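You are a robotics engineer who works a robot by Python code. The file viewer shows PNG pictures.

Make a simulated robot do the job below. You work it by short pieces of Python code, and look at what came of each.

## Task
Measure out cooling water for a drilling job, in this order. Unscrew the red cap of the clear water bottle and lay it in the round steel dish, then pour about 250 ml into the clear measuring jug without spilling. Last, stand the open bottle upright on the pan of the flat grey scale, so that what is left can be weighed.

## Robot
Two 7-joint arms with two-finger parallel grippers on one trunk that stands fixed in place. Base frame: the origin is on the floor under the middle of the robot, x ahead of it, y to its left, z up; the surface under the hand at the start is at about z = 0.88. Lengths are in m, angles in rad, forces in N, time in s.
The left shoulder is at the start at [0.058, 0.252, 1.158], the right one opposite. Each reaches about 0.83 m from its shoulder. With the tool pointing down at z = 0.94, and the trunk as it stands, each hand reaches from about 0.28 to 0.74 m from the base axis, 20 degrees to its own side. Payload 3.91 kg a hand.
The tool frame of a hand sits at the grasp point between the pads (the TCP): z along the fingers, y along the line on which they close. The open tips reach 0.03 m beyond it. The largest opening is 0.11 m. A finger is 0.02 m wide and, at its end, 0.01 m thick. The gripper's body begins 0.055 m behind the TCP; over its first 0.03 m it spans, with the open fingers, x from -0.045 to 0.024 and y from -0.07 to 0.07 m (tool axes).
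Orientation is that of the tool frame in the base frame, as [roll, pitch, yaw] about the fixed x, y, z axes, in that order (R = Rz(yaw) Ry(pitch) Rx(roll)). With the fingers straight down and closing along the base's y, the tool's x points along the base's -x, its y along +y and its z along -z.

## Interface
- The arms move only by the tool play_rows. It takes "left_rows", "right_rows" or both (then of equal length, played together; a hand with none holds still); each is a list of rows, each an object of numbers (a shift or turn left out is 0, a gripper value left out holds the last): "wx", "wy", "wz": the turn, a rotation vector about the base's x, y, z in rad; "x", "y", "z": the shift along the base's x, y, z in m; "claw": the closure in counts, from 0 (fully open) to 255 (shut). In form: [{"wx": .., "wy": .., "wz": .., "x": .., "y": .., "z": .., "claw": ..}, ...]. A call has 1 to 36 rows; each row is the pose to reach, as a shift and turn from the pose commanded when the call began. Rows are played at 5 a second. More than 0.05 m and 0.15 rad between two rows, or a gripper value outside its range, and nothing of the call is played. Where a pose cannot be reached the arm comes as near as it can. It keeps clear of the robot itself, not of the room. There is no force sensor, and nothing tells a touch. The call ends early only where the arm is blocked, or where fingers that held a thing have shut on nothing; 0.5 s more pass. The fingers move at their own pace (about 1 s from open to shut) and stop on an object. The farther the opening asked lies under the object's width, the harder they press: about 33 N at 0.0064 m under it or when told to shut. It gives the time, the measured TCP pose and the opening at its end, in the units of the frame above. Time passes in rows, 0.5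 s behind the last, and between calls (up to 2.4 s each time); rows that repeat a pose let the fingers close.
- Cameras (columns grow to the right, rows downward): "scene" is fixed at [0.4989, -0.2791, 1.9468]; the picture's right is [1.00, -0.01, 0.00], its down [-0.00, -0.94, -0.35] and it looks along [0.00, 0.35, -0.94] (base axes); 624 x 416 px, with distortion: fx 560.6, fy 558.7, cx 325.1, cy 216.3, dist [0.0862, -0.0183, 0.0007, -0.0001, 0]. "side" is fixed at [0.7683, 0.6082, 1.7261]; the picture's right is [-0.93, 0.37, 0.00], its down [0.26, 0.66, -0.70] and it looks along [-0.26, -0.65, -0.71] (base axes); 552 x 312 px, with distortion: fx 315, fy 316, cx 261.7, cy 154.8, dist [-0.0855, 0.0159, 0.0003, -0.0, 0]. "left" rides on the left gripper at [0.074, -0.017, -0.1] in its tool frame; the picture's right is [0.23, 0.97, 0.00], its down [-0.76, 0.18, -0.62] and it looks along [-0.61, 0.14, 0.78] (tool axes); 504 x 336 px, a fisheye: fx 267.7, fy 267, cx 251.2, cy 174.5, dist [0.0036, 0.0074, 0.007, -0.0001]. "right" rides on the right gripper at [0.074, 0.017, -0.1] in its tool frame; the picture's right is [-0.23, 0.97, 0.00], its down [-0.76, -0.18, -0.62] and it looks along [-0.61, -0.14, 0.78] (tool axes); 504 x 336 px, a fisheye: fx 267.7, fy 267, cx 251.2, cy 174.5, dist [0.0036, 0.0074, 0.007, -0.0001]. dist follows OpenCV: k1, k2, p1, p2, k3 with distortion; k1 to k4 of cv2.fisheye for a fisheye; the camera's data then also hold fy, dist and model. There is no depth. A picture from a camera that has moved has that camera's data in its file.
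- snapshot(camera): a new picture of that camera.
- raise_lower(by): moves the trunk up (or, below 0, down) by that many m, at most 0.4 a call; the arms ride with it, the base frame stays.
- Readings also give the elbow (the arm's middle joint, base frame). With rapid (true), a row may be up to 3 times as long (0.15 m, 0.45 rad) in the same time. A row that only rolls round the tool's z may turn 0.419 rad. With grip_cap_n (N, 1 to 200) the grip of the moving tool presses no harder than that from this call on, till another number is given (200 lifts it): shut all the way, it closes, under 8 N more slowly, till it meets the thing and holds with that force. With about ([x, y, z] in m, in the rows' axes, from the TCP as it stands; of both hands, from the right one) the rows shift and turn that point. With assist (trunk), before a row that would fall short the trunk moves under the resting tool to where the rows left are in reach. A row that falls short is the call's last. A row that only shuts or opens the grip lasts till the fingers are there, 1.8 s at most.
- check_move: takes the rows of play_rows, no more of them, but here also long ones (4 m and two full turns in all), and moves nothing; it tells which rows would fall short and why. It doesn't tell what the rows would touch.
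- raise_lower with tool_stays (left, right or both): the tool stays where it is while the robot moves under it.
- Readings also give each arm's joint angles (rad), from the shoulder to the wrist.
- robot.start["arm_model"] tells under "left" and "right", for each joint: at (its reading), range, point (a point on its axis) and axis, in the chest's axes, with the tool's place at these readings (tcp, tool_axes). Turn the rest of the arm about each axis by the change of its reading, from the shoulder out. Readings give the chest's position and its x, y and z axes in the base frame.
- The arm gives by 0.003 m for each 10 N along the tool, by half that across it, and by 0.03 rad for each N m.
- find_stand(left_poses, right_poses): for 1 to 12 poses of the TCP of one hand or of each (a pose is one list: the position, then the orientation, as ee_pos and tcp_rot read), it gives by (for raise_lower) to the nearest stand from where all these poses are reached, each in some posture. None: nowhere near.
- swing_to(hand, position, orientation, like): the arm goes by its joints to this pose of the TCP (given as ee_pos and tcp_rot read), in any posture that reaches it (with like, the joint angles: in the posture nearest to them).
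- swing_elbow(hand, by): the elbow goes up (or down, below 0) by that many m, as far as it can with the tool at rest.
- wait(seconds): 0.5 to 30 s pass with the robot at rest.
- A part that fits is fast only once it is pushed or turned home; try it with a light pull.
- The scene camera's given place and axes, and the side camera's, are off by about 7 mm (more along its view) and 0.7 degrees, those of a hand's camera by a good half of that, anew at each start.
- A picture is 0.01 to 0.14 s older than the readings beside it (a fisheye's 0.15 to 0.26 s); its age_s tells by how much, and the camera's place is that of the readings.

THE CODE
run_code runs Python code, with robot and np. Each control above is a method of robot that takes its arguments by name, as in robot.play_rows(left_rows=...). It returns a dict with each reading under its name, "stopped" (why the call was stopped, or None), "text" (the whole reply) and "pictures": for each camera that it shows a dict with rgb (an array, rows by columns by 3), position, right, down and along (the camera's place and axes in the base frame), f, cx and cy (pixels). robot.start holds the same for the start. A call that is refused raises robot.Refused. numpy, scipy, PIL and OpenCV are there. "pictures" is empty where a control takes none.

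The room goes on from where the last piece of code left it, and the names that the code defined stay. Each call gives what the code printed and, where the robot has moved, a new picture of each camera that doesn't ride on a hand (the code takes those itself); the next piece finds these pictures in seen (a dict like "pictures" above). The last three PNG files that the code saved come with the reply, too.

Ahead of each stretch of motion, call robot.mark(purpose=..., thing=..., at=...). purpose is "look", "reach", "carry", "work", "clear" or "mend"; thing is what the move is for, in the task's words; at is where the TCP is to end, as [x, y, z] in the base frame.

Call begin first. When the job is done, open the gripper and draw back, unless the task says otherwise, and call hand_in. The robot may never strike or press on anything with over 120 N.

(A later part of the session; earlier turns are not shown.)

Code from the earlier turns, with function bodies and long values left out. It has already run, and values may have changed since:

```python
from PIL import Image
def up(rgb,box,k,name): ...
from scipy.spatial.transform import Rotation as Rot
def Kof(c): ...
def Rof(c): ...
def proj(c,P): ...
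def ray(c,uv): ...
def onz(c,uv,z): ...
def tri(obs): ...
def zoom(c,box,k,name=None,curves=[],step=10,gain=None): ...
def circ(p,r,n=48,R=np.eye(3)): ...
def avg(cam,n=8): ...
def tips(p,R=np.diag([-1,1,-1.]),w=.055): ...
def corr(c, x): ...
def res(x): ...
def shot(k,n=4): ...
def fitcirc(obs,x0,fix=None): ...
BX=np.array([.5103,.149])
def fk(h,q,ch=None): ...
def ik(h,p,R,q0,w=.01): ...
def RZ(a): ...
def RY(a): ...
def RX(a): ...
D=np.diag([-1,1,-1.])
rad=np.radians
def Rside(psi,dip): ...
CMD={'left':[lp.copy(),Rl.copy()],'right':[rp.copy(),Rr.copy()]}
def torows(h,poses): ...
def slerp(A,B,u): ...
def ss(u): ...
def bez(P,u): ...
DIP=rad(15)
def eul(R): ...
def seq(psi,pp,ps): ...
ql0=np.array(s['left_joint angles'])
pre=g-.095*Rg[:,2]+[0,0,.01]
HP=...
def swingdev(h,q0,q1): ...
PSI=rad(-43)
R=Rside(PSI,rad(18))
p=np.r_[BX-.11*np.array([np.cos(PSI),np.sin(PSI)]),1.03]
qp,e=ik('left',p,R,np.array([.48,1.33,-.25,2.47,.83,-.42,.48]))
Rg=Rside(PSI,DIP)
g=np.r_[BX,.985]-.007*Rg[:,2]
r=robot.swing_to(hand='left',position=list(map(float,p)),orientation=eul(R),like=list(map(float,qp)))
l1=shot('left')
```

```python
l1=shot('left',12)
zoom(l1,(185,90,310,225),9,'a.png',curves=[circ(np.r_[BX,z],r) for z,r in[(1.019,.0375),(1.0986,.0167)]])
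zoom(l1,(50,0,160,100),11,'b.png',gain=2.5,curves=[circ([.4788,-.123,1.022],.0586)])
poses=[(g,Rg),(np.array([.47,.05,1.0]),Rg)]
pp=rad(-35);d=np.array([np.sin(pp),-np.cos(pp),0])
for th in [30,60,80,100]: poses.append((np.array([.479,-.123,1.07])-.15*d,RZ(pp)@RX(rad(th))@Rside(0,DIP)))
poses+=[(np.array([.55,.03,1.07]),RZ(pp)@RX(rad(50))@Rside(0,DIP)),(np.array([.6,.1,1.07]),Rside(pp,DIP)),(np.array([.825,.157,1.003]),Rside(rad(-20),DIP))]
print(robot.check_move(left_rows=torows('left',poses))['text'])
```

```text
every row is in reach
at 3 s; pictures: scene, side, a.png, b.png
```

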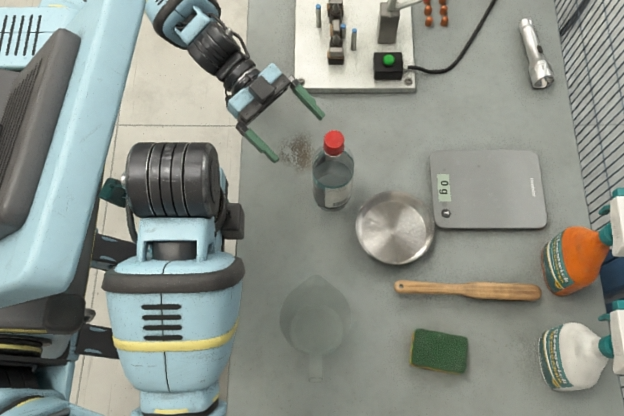

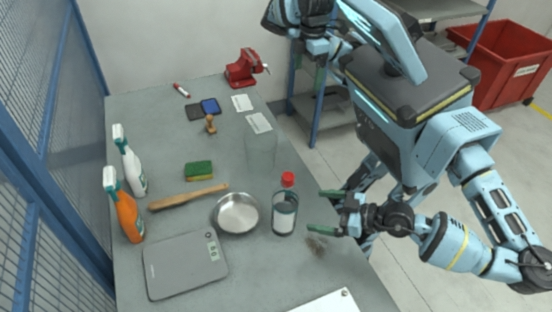

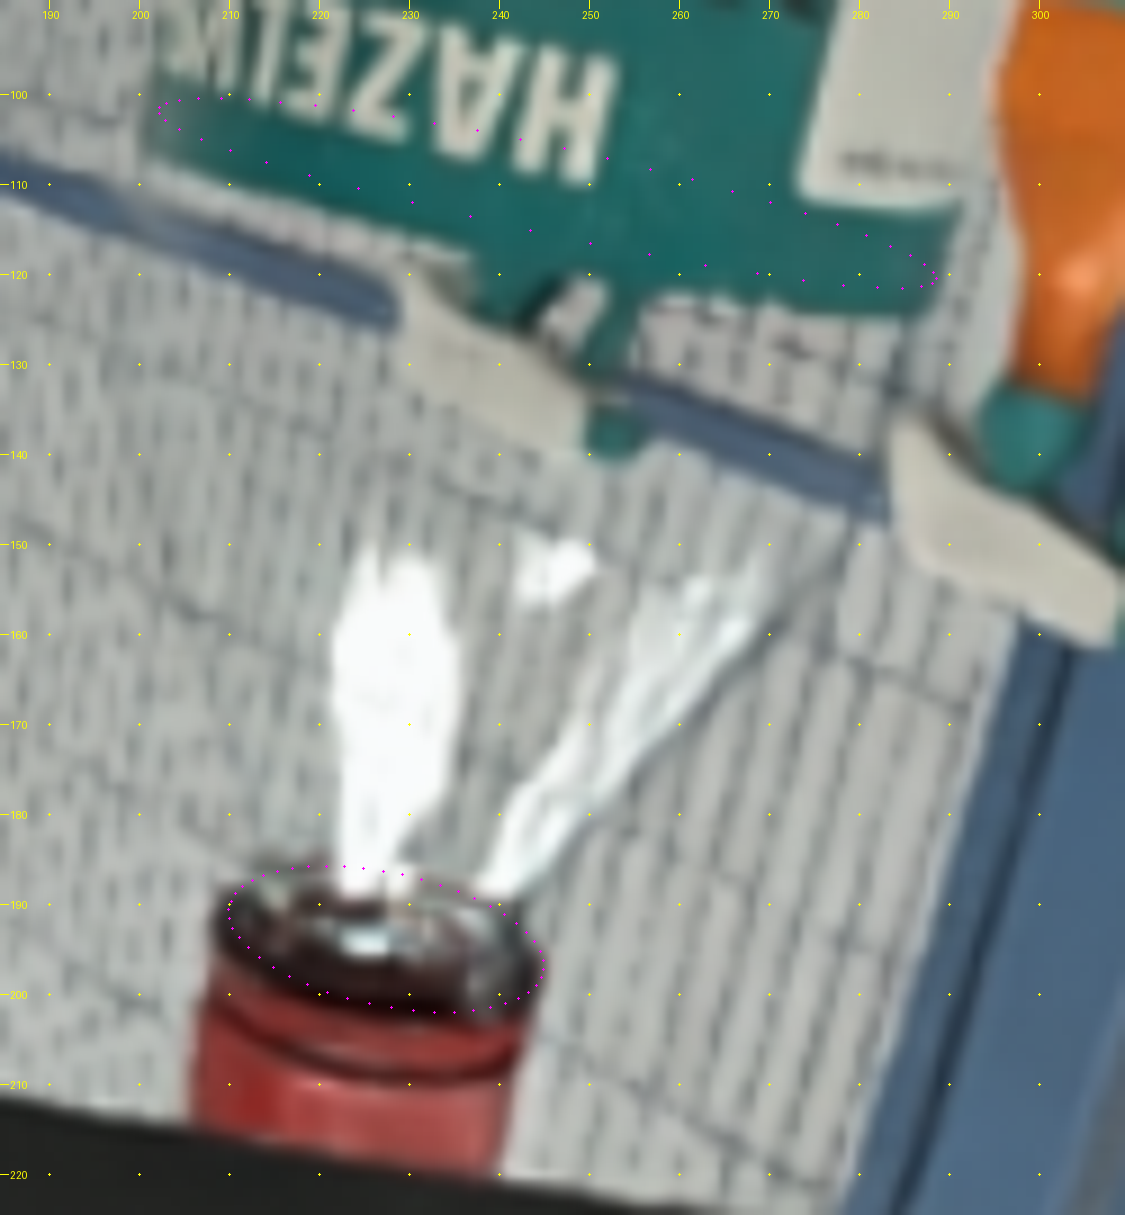

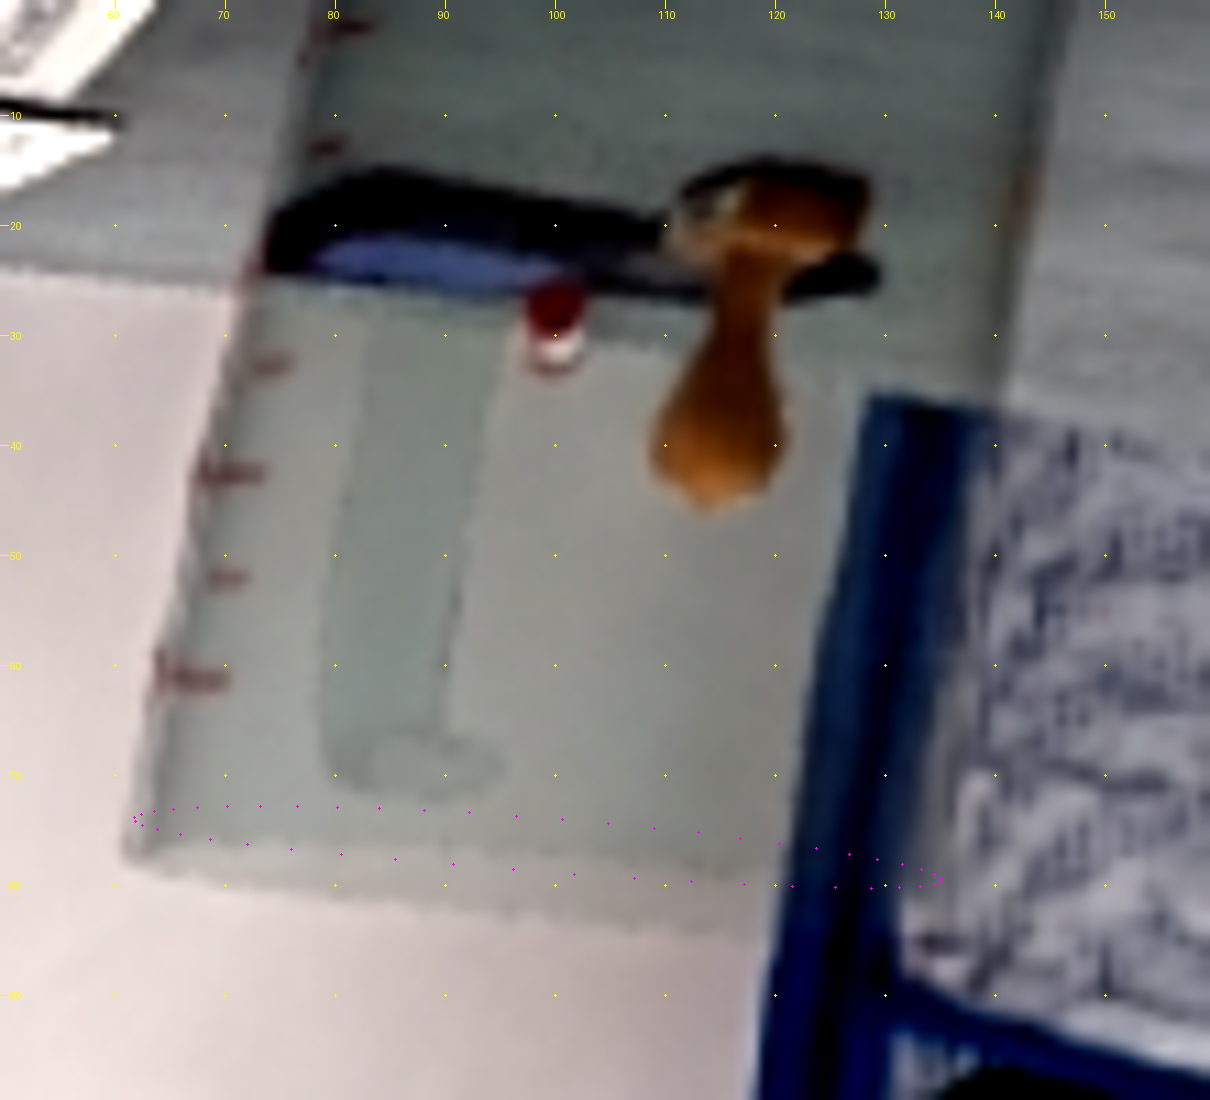

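```python
def axisrz(c,uv,p0,a=np.array([0,0,1.])):
    d=ray(c,uv);n=np.cross(d,a);n/=np.linalg.norm(n);w=c['position']-p0
    t=np.linalg.lstsq(np.c_[d,-a],-w,rcond=None)[0]; return round(float(w@n),4),round(float(t[1]),4)
for uv in [(200,106),(288.5,122),(285,132),(279,149),(270,159),(258,173),(243,190),(208,190),(245,198),(207,200),(243,205)]: print(uv,axisrz(l1,uv,np.r_[BX,0]))
for uv in [(60.7,77.5),(63.5,61),(65.3,52),(67,42.5),(69.5,33),(72,23.5),(74.5,13),(77,2),(146.5,2),(141,35)]: print(uv,axisrz(l1,uv,np.array([.4788,-.123,0])))
def play(left=None,right=None,**kw):
    a={}
    if left: a['left_rows']=torows('left',left)
    if right: a['right_rows']=torows('right',right)
    r=robot.play_rows(**a,**kw)
    for h,P in(('left',left),('right',right)):
        if P:
            CMD[h]=[np.array(P[-1][0]),np.array(P[-1][1])]
        Rm=Rot.from_euler('xyz',r[h+'_tcp_rot']).as_matrix()
        print(h,r[h+'_ee_pos'],'err',(r[h+'_ee_pos']-CMD[h][0]).round(4),Rot.from_matrix(Rm@CMD[h][1].T).as_rotvec().round(3),'w',r[h+'_grip_width'],'q',r[h+'_joint angles'],'el',r[h+'_elbow'])
    print('t',r['t'],'stopped',r['stopped']); 
    if r['stopped']: print(r['text'])
    global LAST; LAST=r
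    return r
p0,R0=CMD['left']
mid=g-.05*Rg[:,2]
poses=[(bez([p0,mid,g],ss(u)),slerp(R0,Rg,ss(u)),0) for u in np.linspace(0,1,9)[1:]]+[(g,Rg,255)]
r=play(left=poses)
print(r['text'], r['pictures'].keys())
l2=shot('left');zoom(l2,(0,0,504,336),2,'a.png',step=50)
```

```text
(200, 106) (0.0386, 1.0229)
(288.5, 122) (-0.0378, 1.0202)
(285, 132) (-0.037, 1.0293)
(279, 149) (-0.0358, 1.0451)
(270, 159) (-0.0304, 1.056)
(258, 173) (-0.0231, 1.0717)
(243, 190) (-0.0134, 1.0916)
(208, 190) (0.0186, 1.0986)
(245, 198) (-0.0169, 1.099)
(207, 200) (0.0179, 1.1091)
(243, 205) (-0.0166, 1.1066)
(60.7, 77.5) (0.0596, 1.0273)
(63.5, 61) (0.058, 1.0027)
(65.3, 52) (0.0571, 0.9893)
(67, 42.5) (0.0566, 0.9752)
(69.5, 33) (0.0551, 0.961)
(72, 23.5) (0.0539, 0.9466)
(74.5, 13) (0.0531, 0.9307)
(77, 2) (0.0528, 0.9139)
(146.5, 2) (-0.0524, 0.8983)
(141, 35) (-0.0553, 0.9516)
left [0.5053, 0.1533, 0.9873] err [-0.0001 -0.0003  0.0005] [-0.002  0.003  0.002] w 0.0685 q [0.813, 0.869, -0.569, 2.232, 0.74, -0.597, 0.257] el [0.1658, 0.4972, 0.9553]
right [0.358, -0.0721, 1.2782] err [ 0.      0.     -0.0001] [0. 0. 0.] w 0.1101 q [2.505, 0.358, -1.182, 1.7, -0.972, 2.012, -1.566] el [0.3362, -0.3454, 1.3244]
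t 6.4 stopped None
t: 6.4
left_ee_pos: [0.5053, 0.1533, 0.9873]
left_tcp_rot: [-3.128, 1.308, 2.406]
left_grip_width: 0.0685
left_joint angles: [0.813, 0.869, -0.569, 2.232, 0.74, -0.597, 0.257]
left_elbow: [0.1658, 0.4972, 0.9553]
right_ee_pos: [0.358, -0.0721, 1.2782]
right_tcp_rot: [3.141, 0.001, 3.137]
right_grip_width: 0.1101
right_joint angles: [2.505, 0.358, -1.182, 1.7, -0.972, 2.012, -1.566]
right_elbow: [0.3362, -0.3454, 1.3244]
left joints allow a turn about the tool's z of: [5.411, -3.665]
trunk travel left (down, up): [-0.42, 0.095]
chest position: [0.0403, 0.0003, 1.166]
chest axes: [[0.9078, 0.0, -0.4194], [0.0, 1.0, 0.0], [0.4194, 0.0, 0.9078]] dict_keys([])
at 6 s; pictures: scene, side, a.png
```

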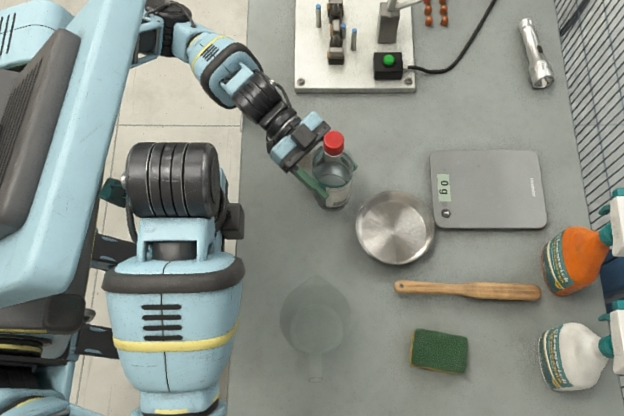

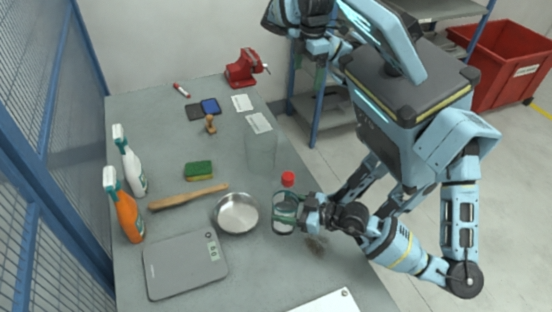

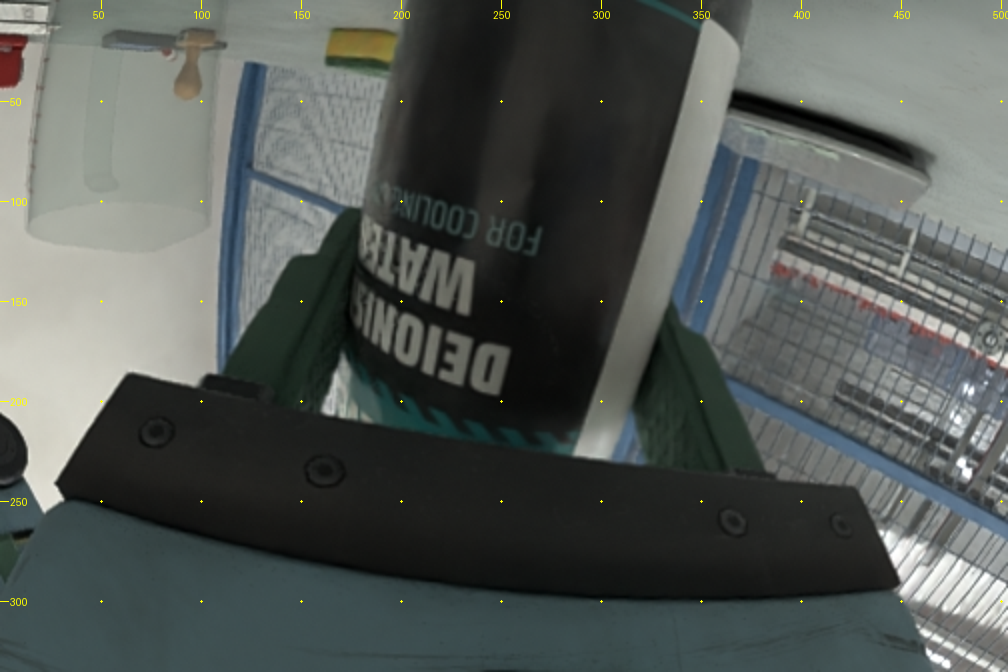

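```python
Gp,GR=CMD['left'][0].copy(),CMD['left'][1].copy()
ZT=.8815
# bottle frame in tool frame: origin bottom centre
Bt=GR.T@(np.r_[BX,ZT]-Gp); Ba=GR.T@np.array([0,0,1.])
CH=(np.array(r['chest position']),np.array(r['chest axes']).T)
qr0=np.array(r['right_joint angles'])
for xy in [(.45,.09),(.46,.08),(.44,.10),(.45,.11)]:
    p=np.r_[xy,1.195];d=p-CMD['right'][0]
    rows=[dict(x=d[0],y=d[1],z=d[2],wz=-a) for a in [1,2,3,4,4.7]]+[dict(x=d[0],y=d[1],z=d[2]-.045,wz=-a) for a in [4.7,3,1,-.7]]+[dict(x=d[0],y=d[1],z=d[2]+.005,wz=.7)]
    print(xy,robot.check_move(right_rows=[{k:float(v) for k,v in w.items()} for w in rows])['text'][:200],ik('right',p,D,qr0)[0].round(2))
    print(robot.check_move(left_rows=torows('left',[(Gp+np.r_[np.array(xy)-BX,.015],GR)]))['text'][:200])
def track(h,q,poses,n=6):
    out=[];p0,R0,_=fk(h,q)
    for P in poses:
        for u in np.linspace(0,1,n+1)[1:]: q,e=ik(h,p0*(1-u)+P[0]*u,slerp(R0,P[1],u),q)
        p0,R0=P[:2];out.append(q);print(q.round(2),round(e,4),fk(h,q)[2][3].round(3))
    return q
track('left',qp,[(Gp,GR),(Gp+np.r_[np.array([.45,.09])-BX,.015],GR)])
s2=shot('scene');d2=shot('side')
i1=zoom(s2,(280,110,380,220),6,curves=[circ(np.r_[BX,1.125],.0165)]);i2=zoom(d2,(250,150,350,260),6,curves=[circ(np.r_[BX,1.125],.0165)])
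Image.fromarray(np.hstack([i1,i2])).save('a.png')
zoom(l2,(0,0,130,135),8,'b.png',gain=2,curves=[circ([.4788,-.123,1.027],.0592)])
```

```text
(0.45, 0.09) every row is in reach [ 2.41 -0.1  -1.39  1.17 -1.24  1.85 -1.79]
every row is in reach
(0.46, 0.08) every row is in reach [ 2.4  -0.08 -1.39  1.16 -1.25  1.85 -1.82]
every row is in reach
(0.44, 0.1) every row is in reach [ 2.42 -0.12 -1.39  1.17 -1.23  1.84 -1.76]
every row is in reach
(0.45, 0.11) every row is in reach [ 2.42 -0.16 -1.4   1.08 -1.24  1.84 -1.81]
every row is in reach
[ 0.82  0.87 -0.58  2.23  0.73 -0.59  0.26] 0.0 [0.167 0.497 0.958]
[ 0.75  0.7  -0.59  2.44  0.46 -0.86  0.39] 0.0 [0.164 0.453 0.912]
at 6 s; pictures: scene, side, a.png, b.png
```

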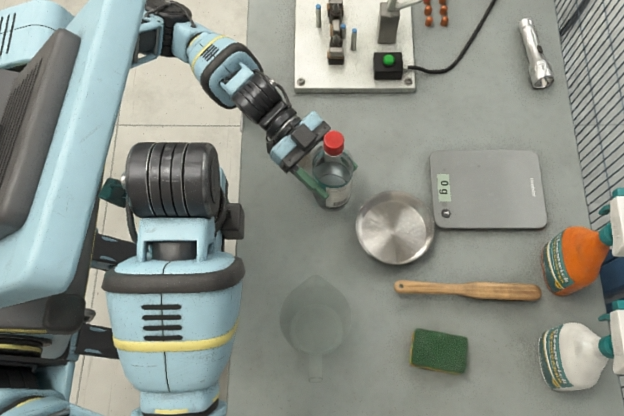

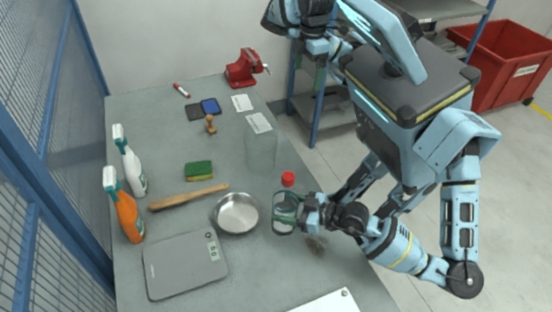

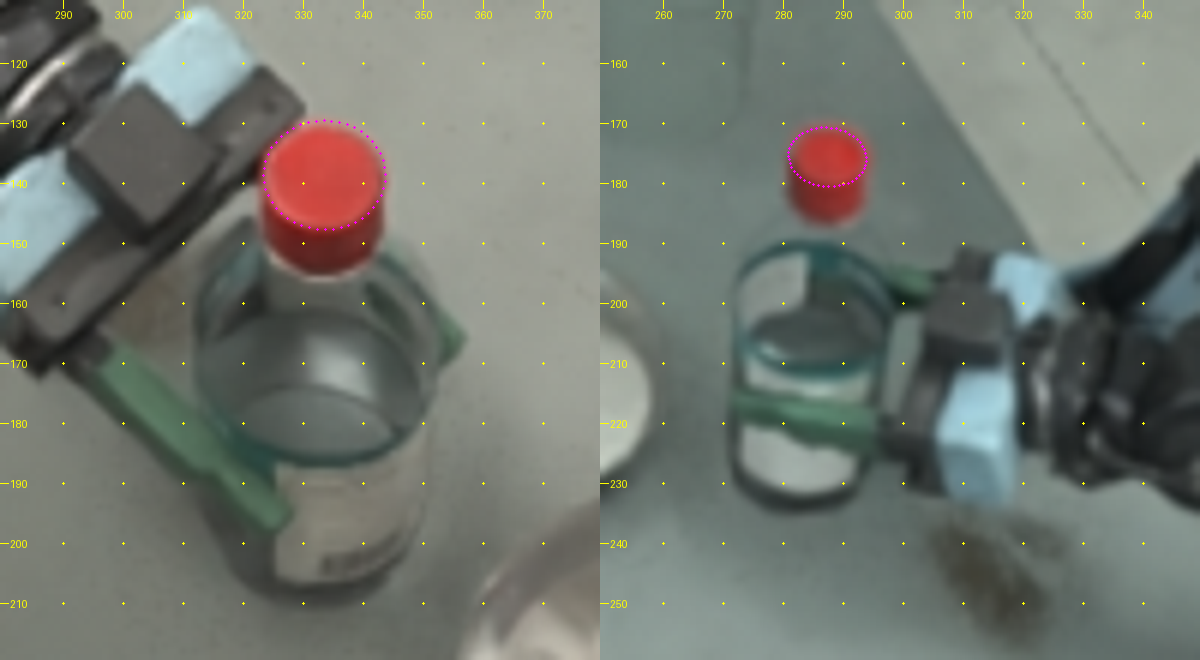

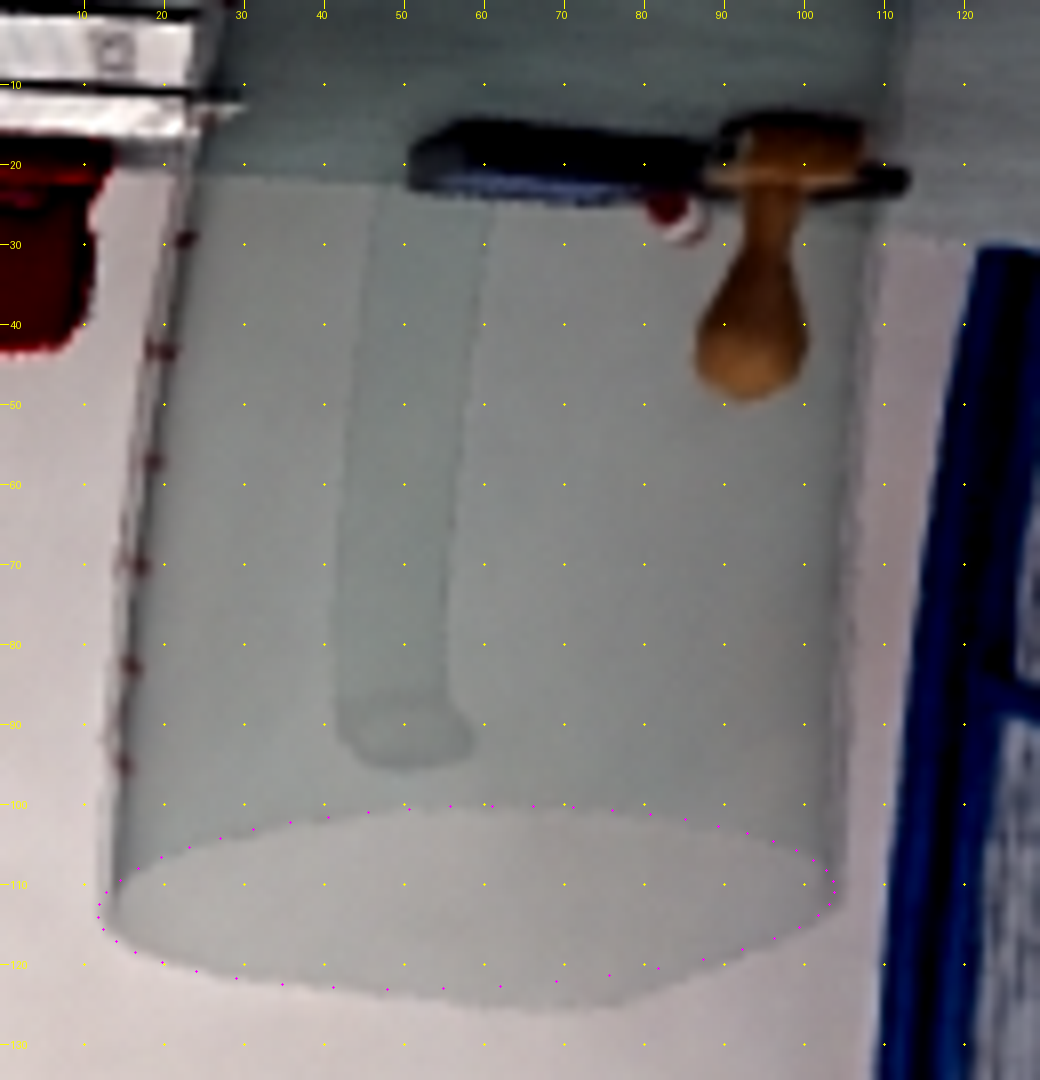

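```python
HX=np.array([.455,.085]);dl=np.r_[HX-BX,.015]
robot.mark(purpose='carry',thing='clear water bottle',at=list(map(float,Gp+dl)))
poses=[(bez([Gp,Gp+[0,0,.02],Gp+dl],ss(u)),GR) for u in np.linspace(0,1,9)[1:]]
r=play(left=poses)
s3=shot('scene');d3=shot('side');r3=shot('right');l3=shot('left')
cv=[circ(np.r_[HX,1.140],.0165),circ(np.r_[HX,1.0365],.0375)]
def around(c,p,w,h,k,**kw):
    u,v=proj(c,p)[0].astype(int);H,W=c['rgb'].shape[:2];x0=int(np.clip(u-w//2,0,W-w));y0=int(np.clip(v-h//2,0,H-h))
    return zoom(c,(x0,y0,x0+w,y0+h),k,**kw)
Image.fromarray(np.hstack([around(c,np.r_[HX,1.05],70,110,8,curves=cv) for c in(s3,d3)])).save('a.png')
around(r3,np.r_[HX,1.05],140,130,8,curves=cv,name='b.png')
Image.fromarray(np.vstack([zoom(l2,(130,0,400,240),3,step=20),zoom(l3,(130,0,400,240),3,step=20)])).save('c.png')
```

```text
left [0.4502, 0.091, 1.0018] err [ 0.0001  0.0014 -0.    ] [-0.003  0.004 -0.   ] w 0.0685 q [0.763, 0.675, -0.599, 2.429, 0.463, -0.869, 0.389] el [0.1689, 0.4485, 0.9095]
right [0.3582, -0.0721, 1.2782] err [ 0.0002  0.     -0.0001] [0. 0. 0.] w 0.1101 q [2.505, 0.358, -1.182, 1.698, -0.972, 2.012, -1.566] el [0.3362, -0.3454, 1.3244]
t 8.5 stopped None
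at 8 s; pictures: scene, side, a.png, b.png, c.png
```

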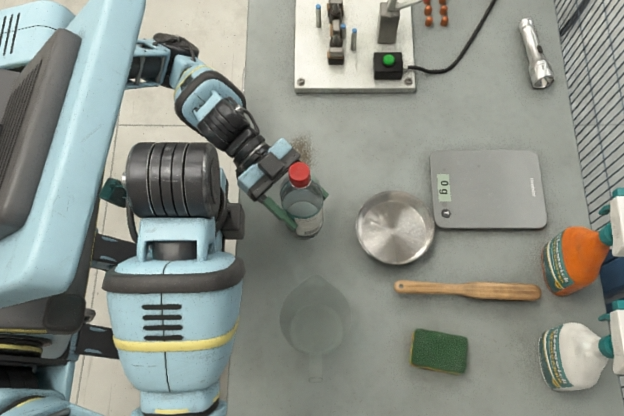

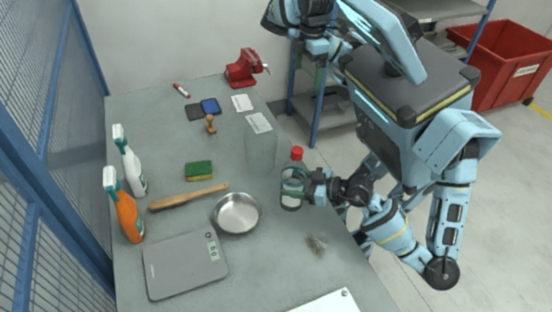

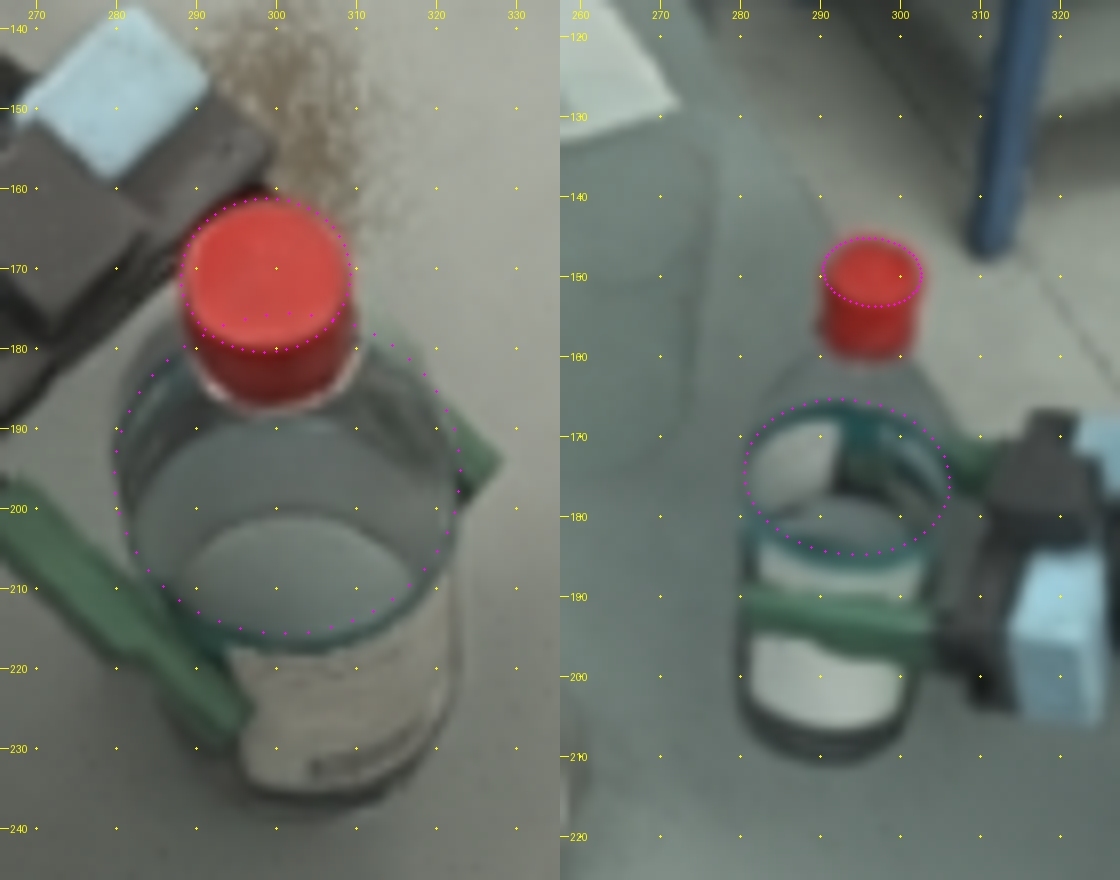

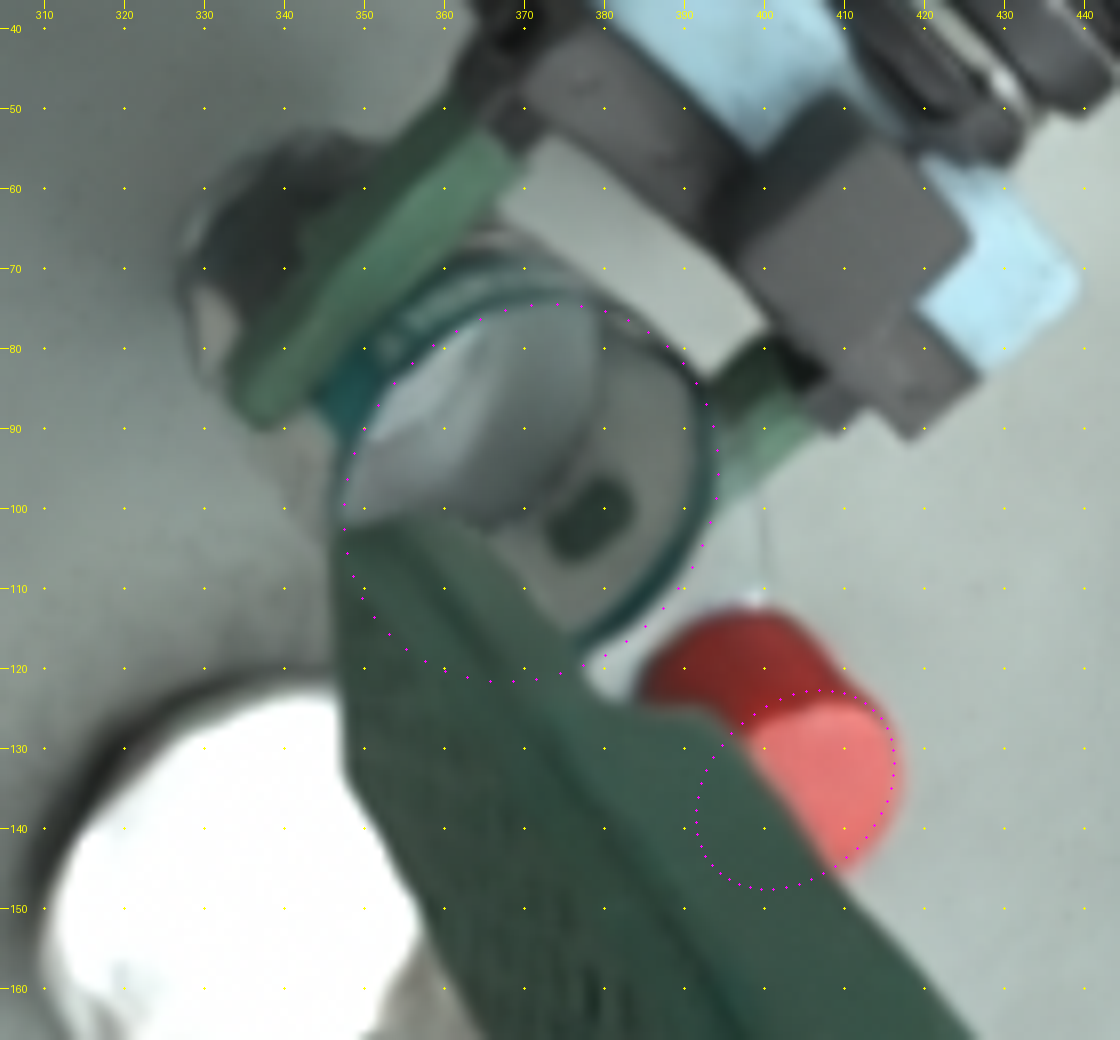

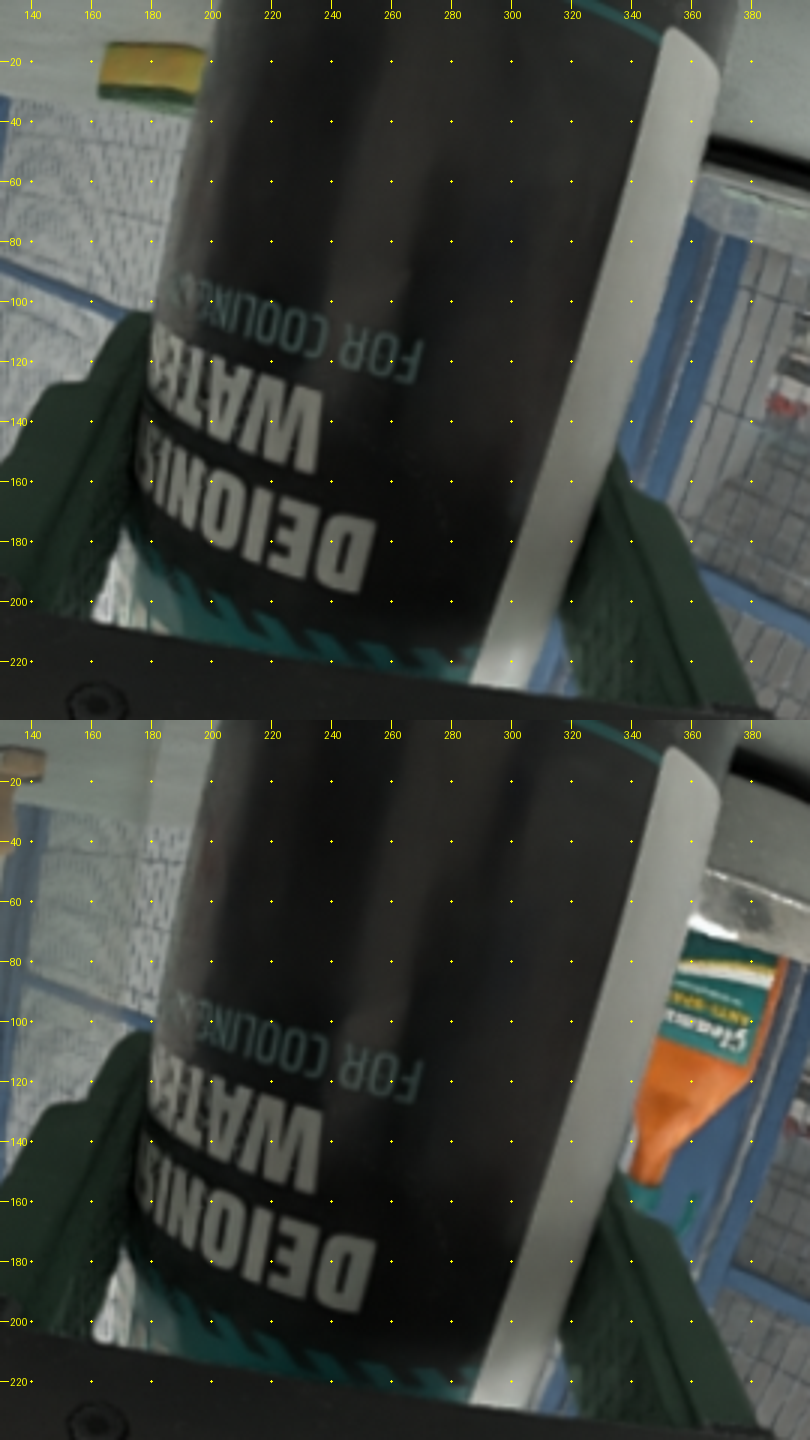

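```python
CP=np.array([.4555,.086]);YAW0=-4.6
p=np.r_[CP,1.195];R=RZ(YAW0)@D
qr0=np.array(LAST['right_joint angles'])
qq,e=ik('right',p,D,qr0);qq[6]-=YAW0
print(qq,e,np.round([fk('right',qr0*(1-u)+qq*u)[0] for u in np.linspace(0,1,6)],3))
robot.mark(purpose='reach',thing='red cap',at=[float(CP[0]),float(CP[1]),1.1515])
r=robot.swing_to(hand='right',position=list(map(float,p)),orientation=eul(R),like=list(map(float,qq)))
print(r['text']);CMD['right']=[p,R];print(eul(R))
r4=shot('right');
zoom(r4,(0,0,504,336),2,'a.png',step=50,curves=[circ(np.r_[CP,1.1405],.0165)])
around(r4,np.r_[CP,1.12],130,130,8,name='b.png',curves=[circ(np.r_[CP,1.1405],.0165),circ(np.r_[CP,1.114],.0167)])
```

```text
[ 2.4076896  -0.0915981  -1.39271792  1.15868063 -1.24521211  1.84781449
  2.7907713 ] 0.00021566032079484629 [[ 0.359 -0.072  1.279]
 [ 0.381 -0.038  1.268]
 [ 0.402 -0.004  1.253]
 [ 0.422  0.028  1.236]
 [ 0.44   0.058  1.216]
 [ 0.456  0.086  1.195]]
t: 14.7
left_ee_pos: [0.4498, 0.0912, 1.002]
left_tcp_rot: [-3.126, 1.309, 2.408]
left_grip_width: 0.0685
left_joint angles: [0.756, 0.677, -0.6, 2.428, 0.459, -0.862, 0.389]
left_elbow: [0.1665, 0.4462, 0.9132]
right_ee_pos: [0.4557, 0.0867, 1.1955]
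right_tcp_rot: [-3.141, 0.003, -1.459]
right_grip_width: 0.1101
right_joint angles: [2.442, -0.082, -1.456, 1.164, -1.187, 1.801, 2.777]
right_elbow: [0.354, -0.1968, 1.3041]
trunk travel left (down, up): [-0.42, 0.095]
chest position: [0.0399, 0.0008, 1.1674]
chest axes: [[0.9092, 0.0, -0.4163], [0.0, 1.0, -0.0001], [0.4163, 0.0001, 0.9092]]
[3.141592653589793, 0.0, -1.4584073464102065]
at 15 s; pictures: scene, side, a.png, b.png
```

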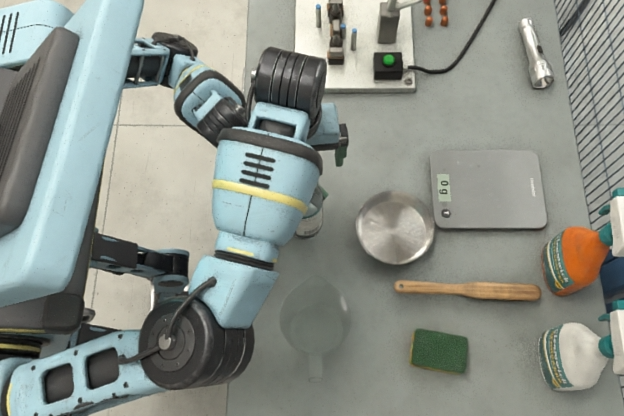

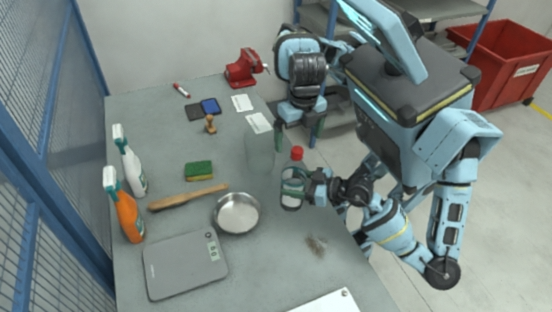

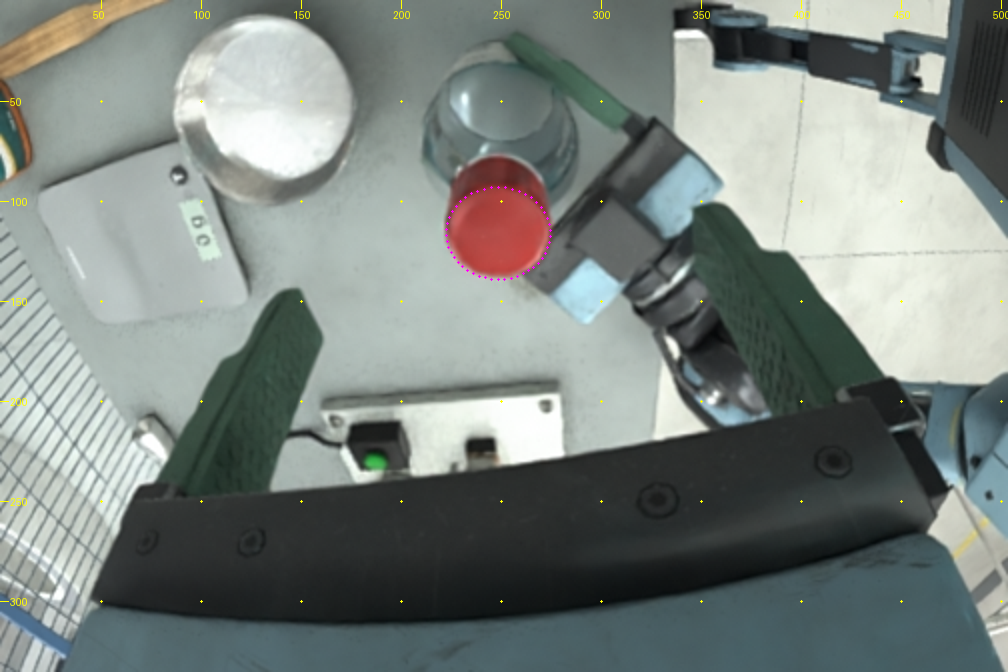

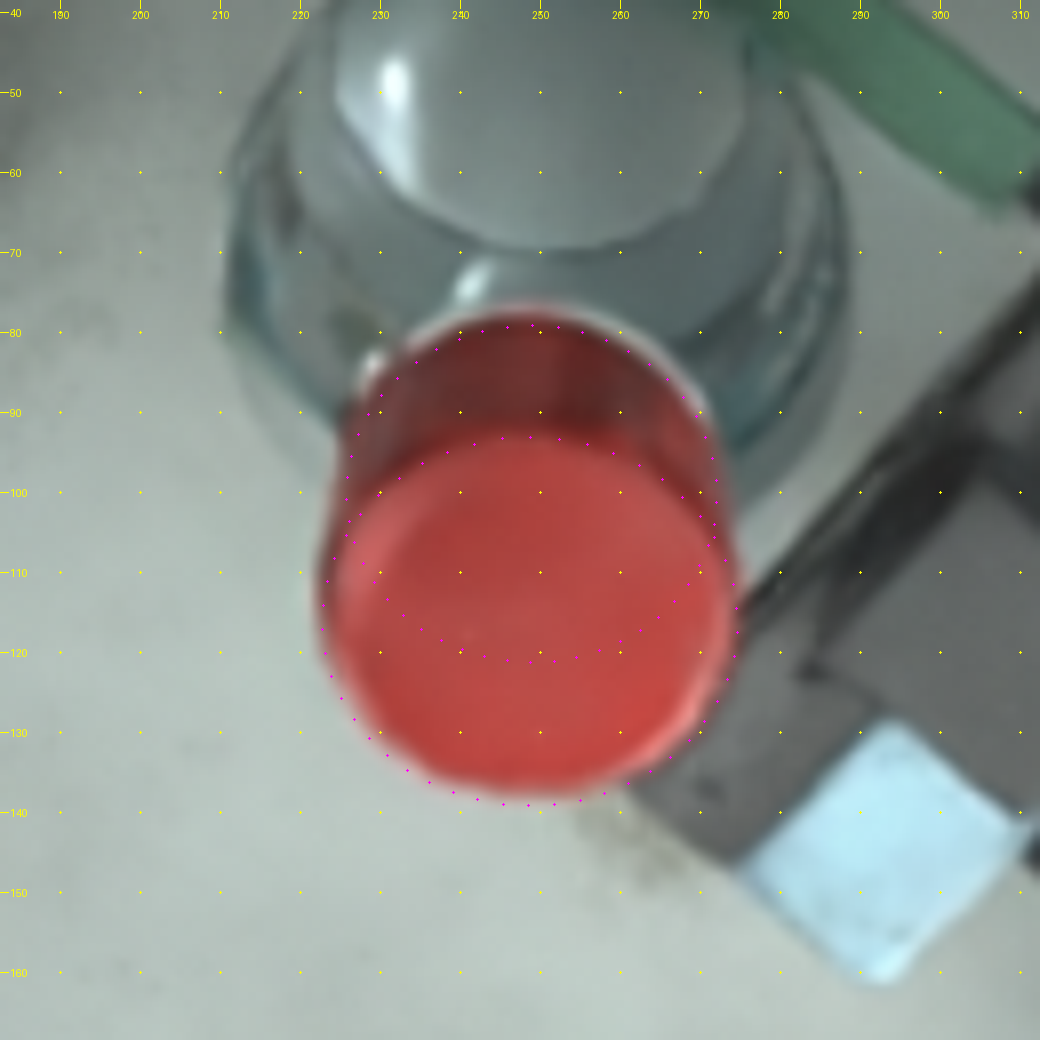

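```python
p0,R0=CMD['right'];p1=np.array([.4554,.085,1.1495])
poses=[(p0+(p1-p0)*ss(u),R0,125*u) for u in np.linspace(0,1,6)[1:]]+[(p1,R0,255)]
r=play(right=poses);print([l for l in r['text'].split('\n') if 'allow' in l])
r5=shot('right');zoom(r5,(150,40,350,240),5,'a.png',step=20)
d5=shot('side');around(d5,np.r_[CP,1.1],80,100,9,name='b.png')
```

```text
left [0.4504, 0.0911, 1.0018] err [ 0.0003  0.0015 -0.    ] [-0.003  0.002  0.002] w 0.0685 q [0.756, 0.677, -0.6, 2.426, 0.459, -0.86, 0.387] el [0.1665, 0.4462, 0.9132]
right [0.4548, 0.0854, 1.1492] err [-0.0006  0.0004 -0.0003] [-0.     0.001  0.   ] w 0.0333 q [2.445, -0.051, -1.595, 1.269, -1.131, 1.656, 2.793] el [0.3574, -0.2059, 1.301]
t 17.0 stopped None
["right joints allow a turn about the tool's z of: [0.349, -5.76]"]
at 17 s; pictures: scene, side, a.png, b.png
```

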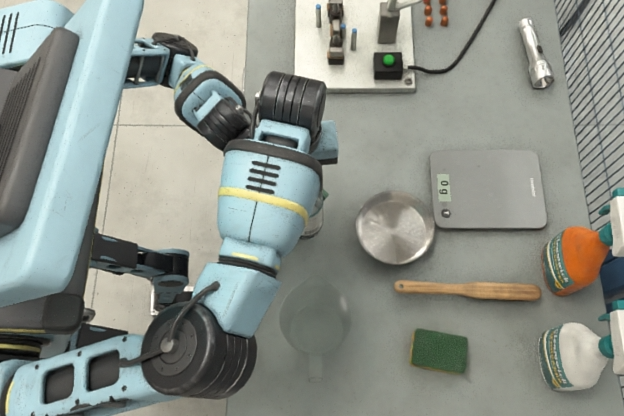

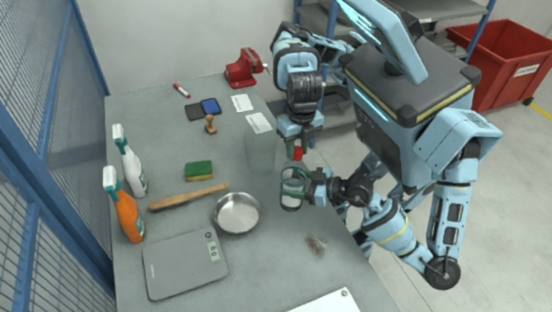

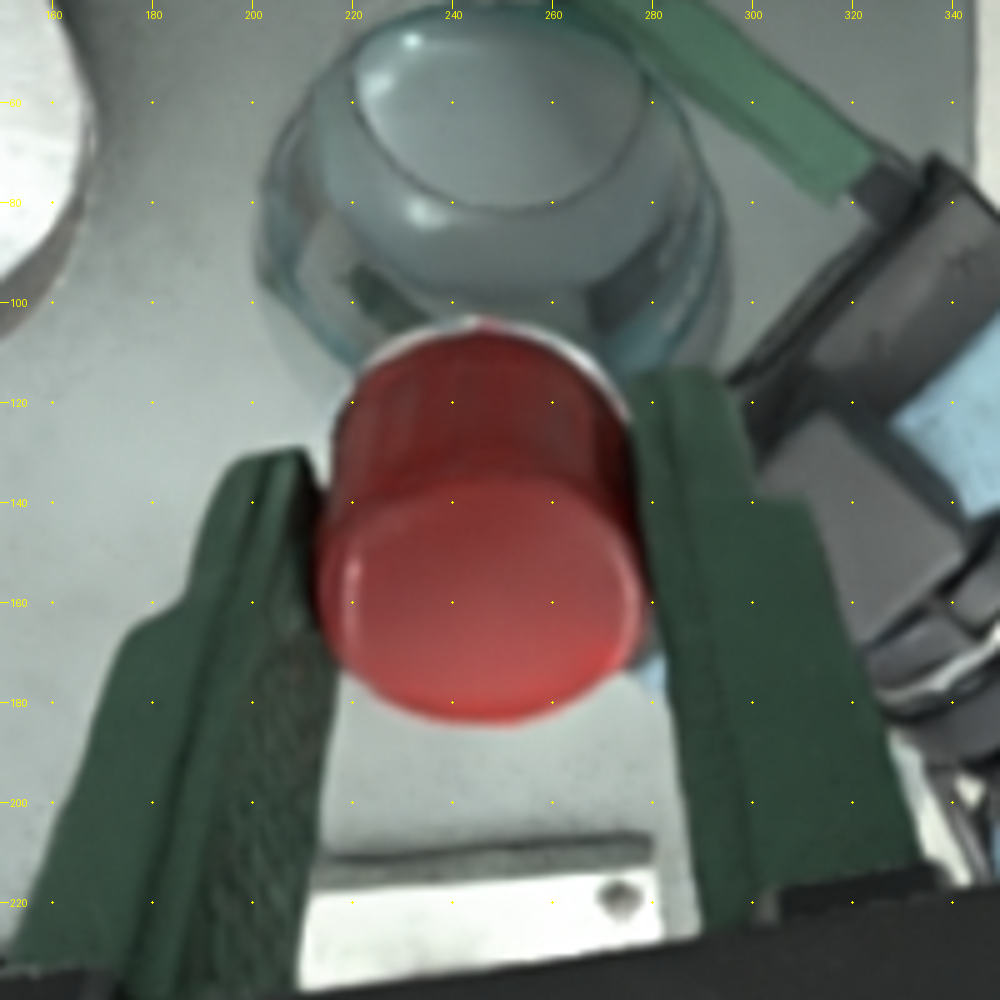

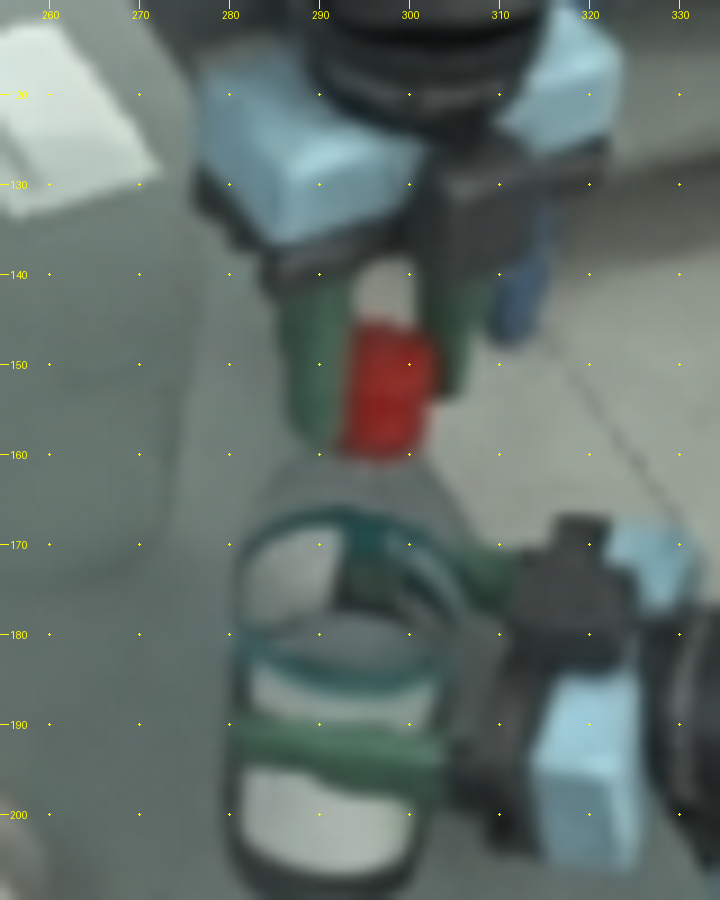

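```python
def report(r):
    global LAST; LAST=r
    for h in('left','right'):
        Rm=Rot.from_euler('xyz',r[h+'_tcp_rot']).as_matrix()
        print(h,r[h+'_ee_pos'],'err',(r[h+'_ee_pos']-CMD[h][0]).round(4),Rot.from_matrix(Rm@CMD[h][1].T).as_rotvec().round(3),'w',r[h+'_grip_width'],'q',r[h+'_joint angles'])
    print(r['t'],r['stopped'],[l for l in r['text'].split('\n') if 'allow' in l])
def twist(a,dz,steps):
    c=np.cumsum(steps)/np.sum(steps)
    r=robot.play_rows(right_rows=[dict(wz=float(a*u),z=float(dz*u)) for u in c])
    CMD['right']=[CMD['right'][0]+[0,0,dz],RZ(a)@CMD['right'][1]];report(r);return r
robot.mark(purpose='work',thing='red cap',at=list(map(float,CMD['right'][0]+[0,0,.003])))
ST=[.1,.15,.25]+[.36]*13+[.25,.15]
try: r=twist(5.6,.003,ST)
except robot.Refused as e: print('refused',e)
r6=shot('right');zoom(r6,(150,40,350,240),5,'a.png',step=20)
d6=shot('side');around(d6,np.r_[CP,1.1],80,100,9,name='b.png')
l6=shot('left');Image.fromarray(np.vstack([zoom(l3,(130,0,400,240),3,step=20),zoom(l6,(130,0,400,240),3,step=20)])).save('c.png')
```

```text
left [0.45, 0.0914, 1.0018] err [-0.0001  0.0018 -0.    ] [ 0.001 -0.002 -0.006] w 0.0689 q [0.759, 0.682, -0.6, 2.426, 0.466, -0.857, 0.382]
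right [0.4554, 0.0844, 1.1527] err [ 0.     -0.0006  0.0002] [ 0.004 -0.002 -0.001] w 0.0333 q [2.297, -0.063, -1.374, 1.267, -1.337, 1.819, -2.752]
21.1 None ["right joints allow a turn about the tool's z of: [6.109, -0.175]"]
at 21 s; pictures: scene, side, a.png, b.png, c.png
```

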